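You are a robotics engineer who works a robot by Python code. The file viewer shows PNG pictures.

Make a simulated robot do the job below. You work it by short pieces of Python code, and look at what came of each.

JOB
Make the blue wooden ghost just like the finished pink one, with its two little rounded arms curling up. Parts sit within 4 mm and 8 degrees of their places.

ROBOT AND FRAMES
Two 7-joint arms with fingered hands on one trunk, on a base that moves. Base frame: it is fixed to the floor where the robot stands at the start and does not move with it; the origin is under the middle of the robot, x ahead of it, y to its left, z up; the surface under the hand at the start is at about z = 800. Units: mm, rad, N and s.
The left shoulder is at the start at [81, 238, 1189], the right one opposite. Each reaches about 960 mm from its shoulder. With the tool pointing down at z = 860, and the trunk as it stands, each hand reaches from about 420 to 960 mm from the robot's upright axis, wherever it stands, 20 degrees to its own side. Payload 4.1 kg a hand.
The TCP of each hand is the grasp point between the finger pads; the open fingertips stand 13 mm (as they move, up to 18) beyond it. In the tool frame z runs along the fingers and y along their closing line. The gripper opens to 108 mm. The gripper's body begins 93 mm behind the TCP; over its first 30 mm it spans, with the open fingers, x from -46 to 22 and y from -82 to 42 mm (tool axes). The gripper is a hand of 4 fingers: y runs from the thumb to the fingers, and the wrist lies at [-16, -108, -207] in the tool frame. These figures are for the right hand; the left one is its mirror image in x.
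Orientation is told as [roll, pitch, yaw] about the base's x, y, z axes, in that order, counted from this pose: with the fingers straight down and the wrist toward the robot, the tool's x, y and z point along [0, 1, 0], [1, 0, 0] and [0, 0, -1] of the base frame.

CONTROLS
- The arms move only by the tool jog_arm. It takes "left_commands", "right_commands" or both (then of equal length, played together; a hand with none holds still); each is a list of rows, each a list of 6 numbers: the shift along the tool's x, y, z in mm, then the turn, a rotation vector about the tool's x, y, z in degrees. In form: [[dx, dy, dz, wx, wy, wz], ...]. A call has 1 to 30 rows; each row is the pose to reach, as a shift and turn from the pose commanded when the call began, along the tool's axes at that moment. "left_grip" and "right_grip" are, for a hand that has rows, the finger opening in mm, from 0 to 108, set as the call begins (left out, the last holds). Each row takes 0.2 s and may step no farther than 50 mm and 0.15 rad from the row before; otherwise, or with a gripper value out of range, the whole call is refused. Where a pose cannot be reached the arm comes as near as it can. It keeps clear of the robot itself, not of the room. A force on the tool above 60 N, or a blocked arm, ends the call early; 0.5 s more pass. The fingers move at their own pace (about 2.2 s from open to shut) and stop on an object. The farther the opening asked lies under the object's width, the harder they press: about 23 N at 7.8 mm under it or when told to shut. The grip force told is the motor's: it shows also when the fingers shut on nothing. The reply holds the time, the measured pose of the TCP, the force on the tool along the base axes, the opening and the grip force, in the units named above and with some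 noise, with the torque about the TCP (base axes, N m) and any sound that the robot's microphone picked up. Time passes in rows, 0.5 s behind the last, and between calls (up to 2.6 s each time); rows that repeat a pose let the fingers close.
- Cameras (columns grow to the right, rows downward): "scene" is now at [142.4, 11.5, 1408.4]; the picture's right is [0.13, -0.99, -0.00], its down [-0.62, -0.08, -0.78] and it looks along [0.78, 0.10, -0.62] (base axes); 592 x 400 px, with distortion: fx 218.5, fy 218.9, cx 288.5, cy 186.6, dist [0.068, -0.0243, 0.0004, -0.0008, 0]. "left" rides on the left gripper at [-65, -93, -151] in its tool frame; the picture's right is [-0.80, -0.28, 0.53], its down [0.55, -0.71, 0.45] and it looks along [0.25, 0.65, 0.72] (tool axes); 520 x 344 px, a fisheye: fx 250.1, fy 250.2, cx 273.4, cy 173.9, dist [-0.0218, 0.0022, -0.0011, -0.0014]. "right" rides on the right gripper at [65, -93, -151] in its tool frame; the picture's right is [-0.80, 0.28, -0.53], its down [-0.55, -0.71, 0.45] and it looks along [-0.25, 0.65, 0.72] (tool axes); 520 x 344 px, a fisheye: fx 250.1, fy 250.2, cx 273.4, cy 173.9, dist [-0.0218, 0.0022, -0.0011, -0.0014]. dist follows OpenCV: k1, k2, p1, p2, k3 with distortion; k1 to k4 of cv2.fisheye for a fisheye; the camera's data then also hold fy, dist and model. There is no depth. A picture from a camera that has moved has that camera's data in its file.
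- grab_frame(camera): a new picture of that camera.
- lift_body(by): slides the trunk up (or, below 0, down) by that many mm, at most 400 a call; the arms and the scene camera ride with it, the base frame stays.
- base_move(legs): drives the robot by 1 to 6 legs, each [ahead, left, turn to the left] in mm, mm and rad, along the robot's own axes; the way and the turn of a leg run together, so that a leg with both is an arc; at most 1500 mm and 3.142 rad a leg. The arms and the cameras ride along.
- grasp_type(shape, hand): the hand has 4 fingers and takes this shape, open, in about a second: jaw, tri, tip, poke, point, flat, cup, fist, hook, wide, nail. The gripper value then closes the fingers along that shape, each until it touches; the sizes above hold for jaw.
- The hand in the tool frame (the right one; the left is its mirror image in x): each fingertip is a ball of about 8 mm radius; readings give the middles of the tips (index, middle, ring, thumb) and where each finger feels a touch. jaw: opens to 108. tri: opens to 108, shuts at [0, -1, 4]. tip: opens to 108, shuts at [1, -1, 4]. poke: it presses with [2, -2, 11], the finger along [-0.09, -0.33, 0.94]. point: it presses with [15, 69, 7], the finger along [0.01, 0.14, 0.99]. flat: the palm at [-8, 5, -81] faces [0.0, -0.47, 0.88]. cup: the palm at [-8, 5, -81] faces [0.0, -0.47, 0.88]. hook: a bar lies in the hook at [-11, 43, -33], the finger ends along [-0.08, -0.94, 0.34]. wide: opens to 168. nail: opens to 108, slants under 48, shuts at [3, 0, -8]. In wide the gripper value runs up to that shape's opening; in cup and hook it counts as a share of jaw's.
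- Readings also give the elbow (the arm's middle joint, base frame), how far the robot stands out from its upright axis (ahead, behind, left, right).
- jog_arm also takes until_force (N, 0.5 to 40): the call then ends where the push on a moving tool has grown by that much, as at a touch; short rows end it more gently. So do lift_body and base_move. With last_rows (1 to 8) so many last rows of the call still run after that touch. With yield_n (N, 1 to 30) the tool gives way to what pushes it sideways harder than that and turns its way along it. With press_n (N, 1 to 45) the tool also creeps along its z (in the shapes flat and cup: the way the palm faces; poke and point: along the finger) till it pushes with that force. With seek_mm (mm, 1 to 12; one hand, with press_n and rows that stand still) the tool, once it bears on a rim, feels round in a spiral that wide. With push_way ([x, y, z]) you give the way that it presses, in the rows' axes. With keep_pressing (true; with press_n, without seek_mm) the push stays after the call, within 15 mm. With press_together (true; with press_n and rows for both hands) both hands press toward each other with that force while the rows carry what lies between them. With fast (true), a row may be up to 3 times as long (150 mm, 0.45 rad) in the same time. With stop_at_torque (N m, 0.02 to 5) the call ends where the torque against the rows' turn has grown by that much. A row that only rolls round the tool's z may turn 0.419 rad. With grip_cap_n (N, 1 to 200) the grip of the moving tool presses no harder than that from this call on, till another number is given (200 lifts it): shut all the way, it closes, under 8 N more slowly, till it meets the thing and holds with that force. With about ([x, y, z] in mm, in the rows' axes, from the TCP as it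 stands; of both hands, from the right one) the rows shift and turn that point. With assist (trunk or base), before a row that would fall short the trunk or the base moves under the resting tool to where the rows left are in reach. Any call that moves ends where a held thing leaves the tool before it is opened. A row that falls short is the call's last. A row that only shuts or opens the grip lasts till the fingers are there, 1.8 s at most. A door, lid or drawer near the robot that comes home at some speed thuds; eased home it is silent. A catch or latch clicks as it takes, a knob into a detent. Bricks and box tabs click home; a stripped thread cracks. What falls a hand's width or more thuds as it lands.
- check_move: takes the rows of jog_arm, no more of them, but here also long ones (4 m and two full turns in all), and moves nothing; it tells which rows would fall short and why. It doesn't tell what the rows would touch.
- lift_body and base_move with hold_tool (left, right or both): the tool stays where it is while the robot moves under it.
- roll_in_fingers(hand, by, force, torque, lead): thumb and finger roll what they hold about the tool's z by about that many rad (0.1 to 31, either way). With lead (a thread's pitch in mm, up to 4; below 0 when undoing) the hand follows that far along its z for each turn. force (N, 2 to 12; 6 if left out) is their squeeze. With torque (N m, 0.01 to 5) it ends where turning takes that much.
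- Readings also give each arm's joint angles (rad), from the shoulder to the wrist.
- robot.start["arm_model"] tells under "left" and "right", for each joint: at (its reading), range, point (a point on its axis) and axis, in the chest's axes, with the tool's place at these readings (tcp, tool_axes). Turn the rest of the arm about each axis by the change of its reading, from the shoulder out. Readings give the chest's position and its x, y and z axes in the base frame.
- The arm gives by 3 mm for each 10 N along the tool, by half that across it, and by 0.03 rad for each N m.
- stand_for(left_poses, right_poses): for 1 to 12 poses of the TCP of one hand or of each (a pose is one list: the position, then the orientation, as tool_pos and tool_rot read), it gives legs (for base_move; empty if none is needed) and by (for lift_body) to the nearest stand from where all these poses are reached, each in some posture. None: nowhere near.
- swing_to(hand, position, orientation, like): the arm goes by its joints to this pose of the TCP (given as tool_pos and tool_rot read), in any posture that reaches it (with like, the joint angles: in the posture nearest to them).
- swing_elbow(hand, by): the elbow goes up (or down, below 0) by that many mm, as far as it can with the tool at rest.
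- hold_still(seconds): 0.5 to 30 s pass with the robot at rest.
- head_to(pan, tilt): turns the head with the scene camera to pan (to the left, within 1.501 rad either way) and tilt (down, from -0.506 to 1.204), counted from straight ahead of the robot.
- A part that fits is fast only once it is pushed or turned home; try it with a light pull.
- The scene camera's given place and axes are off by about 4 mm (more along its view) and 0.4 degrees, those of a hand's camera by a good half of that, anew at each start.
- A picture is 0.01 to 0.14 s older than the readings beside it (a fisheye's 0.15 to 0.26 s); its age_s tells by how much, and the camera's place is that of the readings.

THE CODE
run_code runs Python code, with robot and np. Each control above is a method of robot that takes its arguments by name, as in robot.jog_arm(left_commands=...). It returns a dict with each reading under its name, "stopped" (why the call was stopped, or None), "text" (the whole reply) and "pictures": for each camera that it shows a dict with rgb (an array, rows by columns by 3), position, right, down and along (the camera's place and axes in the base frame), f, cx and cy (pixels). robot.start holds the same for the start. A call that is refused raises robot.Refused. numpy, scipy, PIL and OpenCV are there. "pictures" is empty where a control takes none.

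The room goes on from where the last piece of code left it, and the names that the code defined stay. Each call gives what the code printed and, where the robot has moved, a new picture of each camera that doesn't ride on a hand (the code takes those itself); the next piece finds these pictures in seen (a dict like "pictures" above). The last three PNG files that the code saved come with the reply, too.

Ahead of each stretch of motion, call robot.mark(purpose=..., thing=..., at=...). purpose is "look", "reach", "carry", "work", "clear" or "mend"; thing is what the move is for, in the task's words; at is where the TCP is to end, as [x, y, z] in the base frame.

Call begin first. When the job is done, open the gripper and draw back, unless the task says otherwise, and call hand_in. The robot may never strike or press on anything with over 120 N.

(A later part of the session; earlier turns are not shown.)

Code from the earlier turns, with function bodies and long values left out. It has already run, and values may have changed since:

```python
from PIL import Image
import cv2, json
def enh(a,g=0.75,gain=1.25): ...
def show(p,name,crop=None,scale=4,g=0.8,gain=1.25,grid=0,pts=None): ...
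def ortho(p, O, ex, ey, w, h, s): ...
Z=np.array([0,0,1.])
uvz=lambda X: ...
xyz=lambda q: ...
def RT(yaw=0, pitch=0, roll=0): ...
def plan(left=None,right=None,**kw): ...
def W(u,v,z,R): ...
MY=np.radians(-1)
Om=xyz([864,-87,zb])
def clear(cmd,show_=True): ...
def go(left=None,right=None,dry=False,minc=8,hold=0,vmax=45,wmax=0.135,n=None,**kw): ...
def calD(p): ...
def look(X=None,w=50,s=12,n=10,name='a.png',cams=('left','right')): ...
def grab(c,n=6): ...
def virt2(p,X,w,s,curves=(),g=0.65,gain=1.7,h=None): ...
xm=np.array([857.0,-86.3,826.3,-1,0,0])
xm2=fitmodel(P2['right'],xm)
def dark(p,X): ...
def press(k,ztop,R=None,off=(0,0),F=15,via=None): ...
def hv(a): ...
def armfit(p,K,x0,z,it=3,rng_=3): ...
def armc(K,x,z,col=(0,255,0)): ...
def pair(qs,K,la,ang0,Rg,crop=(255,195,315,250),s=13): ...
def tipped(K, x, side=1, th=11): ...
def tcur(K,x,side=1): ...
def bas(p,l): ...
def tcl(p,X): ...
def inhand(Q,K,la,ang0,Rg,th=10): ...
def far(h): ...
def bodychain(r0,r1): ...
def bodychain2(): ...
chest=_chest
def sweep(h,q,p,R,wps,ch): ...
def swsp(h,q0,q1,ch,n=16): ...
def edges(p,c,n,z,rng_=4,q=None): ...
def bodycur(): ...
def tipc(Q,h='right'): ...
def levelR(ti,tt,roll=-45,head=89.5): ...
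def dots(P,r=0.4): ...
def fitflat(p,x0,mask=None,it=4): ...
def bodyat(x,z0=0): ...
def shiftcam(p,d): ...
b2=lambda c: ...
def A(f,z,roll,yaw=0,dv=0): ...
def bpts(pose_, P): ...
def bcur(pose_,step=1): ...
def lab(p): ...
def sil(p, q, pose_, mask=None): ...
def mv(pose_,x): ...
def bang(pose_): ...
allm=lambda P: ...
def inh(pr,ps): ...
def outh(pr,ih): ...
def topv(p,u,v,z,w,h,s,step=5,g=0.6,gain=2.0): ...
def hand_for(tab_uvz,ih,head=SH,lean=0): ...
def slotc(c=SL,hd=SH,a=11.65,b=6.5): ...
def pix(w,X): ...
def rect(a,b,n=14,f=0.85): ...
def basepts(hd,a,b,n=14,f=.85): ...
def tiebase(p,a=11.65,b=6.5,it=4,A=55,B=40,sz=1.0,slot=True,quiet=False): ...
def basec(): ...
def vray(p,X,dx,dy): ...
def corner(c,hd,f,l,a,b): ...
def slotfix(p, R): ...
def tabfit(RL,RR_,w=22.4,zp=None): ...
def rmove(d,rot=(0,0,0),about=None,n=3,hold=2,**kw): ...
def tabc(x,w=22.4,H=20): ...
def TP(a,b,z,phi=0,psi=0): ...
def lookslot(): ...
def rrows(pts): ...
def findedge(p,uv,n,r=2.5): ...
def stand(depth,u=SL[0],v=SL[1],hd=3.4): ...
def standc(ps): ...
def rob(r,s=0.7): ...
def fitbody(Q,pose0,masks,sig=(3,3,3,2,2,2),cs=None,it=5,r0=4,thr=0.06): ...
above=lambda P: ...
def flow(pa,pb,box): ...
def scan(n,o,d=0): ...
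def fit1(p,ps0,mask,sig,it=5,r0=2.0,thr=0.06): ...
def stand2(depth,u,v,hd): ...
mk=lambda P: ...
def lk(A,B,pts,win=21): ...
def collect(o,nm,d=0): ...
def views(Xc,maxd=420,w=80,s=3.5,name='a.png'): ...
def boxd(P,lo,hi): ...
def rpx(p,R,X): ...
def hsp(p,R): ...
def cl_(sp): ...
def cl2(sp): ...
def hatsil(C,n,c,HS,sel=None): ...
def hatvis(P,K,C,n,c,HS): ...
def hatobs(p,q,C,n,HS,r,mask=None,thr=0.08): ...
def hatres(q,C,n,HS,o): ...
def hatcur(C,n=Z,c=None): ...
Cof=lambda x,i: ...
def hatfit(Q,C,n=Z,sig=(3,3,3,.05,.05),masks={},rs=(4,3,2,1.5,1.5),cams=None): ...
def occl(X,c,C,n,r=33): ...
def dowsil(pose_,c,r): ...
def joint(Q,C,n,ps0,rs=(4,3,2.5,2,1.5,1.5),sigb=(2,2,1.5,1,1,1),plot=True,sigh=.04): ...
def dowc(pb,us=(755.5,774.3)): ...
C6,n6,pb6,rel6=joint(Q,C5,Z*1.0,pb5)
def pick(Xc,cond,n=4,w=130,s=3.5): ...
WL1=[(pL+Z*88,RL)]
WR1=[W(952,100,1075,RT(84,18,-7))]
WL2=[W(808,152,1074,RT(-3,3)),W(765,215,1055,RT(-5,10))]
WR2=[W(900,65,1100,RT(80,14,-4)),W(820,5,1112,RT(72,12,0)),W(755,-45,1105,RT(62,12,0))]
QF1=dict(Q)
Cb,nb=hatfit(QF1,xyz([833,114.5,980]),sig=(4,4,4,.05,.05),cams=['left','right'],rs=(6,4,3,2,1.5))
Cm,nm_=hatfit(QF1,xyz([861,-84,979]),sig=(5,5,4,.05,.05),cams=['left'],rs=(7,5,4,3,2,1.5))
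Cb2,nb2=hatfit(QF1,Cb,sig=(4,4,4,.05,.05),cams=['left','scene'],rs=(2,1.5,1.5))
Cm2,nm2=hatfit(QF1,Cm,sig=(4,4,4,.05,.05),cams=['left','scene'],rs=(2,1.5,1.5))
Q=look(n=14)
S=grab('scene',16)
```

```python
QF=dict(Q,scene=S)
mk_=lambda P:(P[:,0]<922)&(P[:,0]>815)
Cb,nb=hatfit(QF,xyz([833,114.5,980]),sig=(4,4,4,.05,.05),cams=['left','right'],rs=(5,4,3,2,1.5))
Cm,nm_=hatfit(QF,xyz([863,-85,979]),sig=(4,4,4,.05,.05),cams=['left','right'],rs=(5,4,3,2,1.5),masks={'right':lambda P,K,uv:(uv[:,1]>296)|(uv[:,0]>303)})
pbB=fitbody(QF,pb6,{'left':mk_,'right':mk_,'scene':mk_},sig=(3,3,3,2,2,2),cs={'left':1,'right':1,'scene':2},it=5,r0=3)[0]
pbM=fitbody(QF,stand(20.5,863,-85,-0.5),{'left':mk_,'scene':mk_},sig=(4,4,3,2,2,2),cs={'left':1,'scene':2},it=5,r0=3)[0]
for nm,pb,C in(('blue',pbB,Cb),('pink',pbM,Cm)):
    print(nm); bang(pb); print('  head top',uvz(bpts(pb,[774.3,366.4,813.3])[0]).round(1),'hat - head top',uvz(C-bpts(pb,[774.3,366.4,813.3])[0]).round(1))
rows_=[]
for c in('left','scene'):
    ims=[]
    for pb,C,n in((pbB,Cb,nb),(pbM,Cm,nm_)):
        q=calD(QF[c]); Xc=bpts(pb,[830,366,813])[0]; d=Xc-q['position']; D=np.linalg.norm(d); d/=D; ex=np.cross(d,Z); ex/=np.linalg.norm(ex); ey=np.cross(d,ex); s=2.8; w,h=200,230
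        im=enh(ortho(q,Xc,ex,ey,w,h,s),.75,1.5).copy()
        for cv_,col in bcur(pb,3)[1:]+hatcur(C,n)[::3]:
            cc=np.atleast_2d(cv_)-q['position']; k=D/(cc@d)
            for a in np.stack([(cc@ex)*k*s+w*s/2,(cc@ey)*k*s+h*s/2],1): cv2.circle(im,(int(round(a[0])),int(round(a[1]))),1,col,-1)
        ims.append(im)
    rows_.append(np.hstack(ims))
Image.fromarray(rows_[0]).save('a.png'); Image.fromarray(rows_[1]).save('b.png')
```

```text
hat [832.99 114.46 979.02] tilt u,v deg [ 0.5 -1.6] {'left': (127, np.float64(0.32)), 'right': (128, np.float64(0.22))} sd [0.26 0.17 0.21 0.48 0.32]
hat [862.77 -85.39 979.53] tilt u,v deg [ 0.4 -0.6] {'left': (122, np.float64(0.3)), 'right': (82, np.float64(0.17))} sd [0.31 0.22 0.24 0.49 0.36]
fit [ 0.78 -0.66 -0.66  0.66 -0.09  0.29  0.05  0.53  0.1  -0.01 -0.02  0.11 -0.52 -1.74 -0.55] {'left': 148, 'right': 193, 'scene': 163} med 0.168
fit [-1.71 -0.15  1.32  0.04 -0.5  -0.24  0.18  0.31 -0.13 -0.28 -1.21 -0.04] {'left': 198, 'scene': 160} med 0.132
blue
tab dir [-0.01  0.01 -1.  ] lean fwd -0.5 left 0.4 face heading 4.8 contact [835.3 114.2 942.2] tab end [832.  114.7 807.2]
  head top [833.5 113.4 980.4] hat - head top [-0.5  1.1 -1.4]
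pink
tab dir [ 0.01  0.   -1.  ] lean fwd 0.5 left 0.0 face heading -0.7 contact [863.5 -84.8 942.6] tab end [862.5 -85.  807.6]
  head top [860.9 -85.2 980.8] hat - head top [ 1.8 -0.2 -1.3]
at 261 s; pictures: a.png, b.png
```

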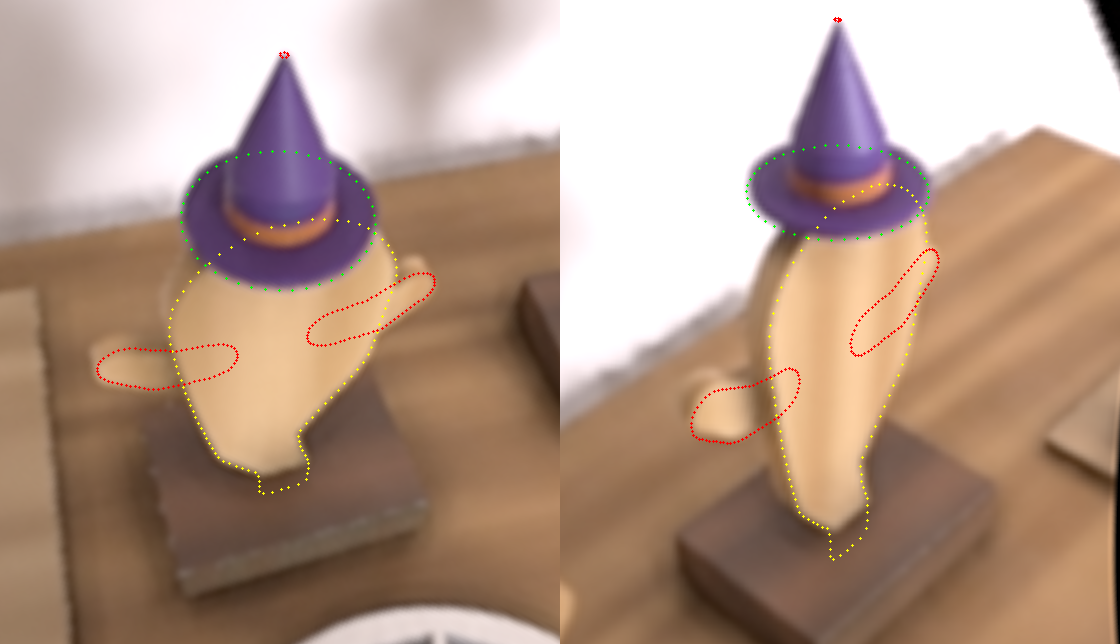

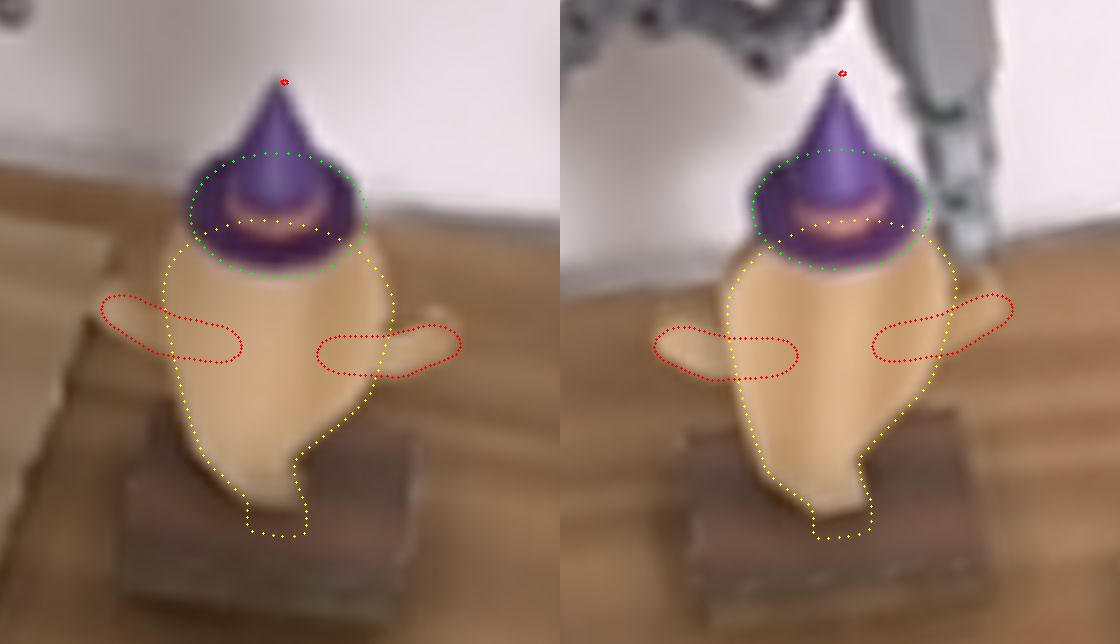

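Request:
hand_in()

```text
Handed in.
```

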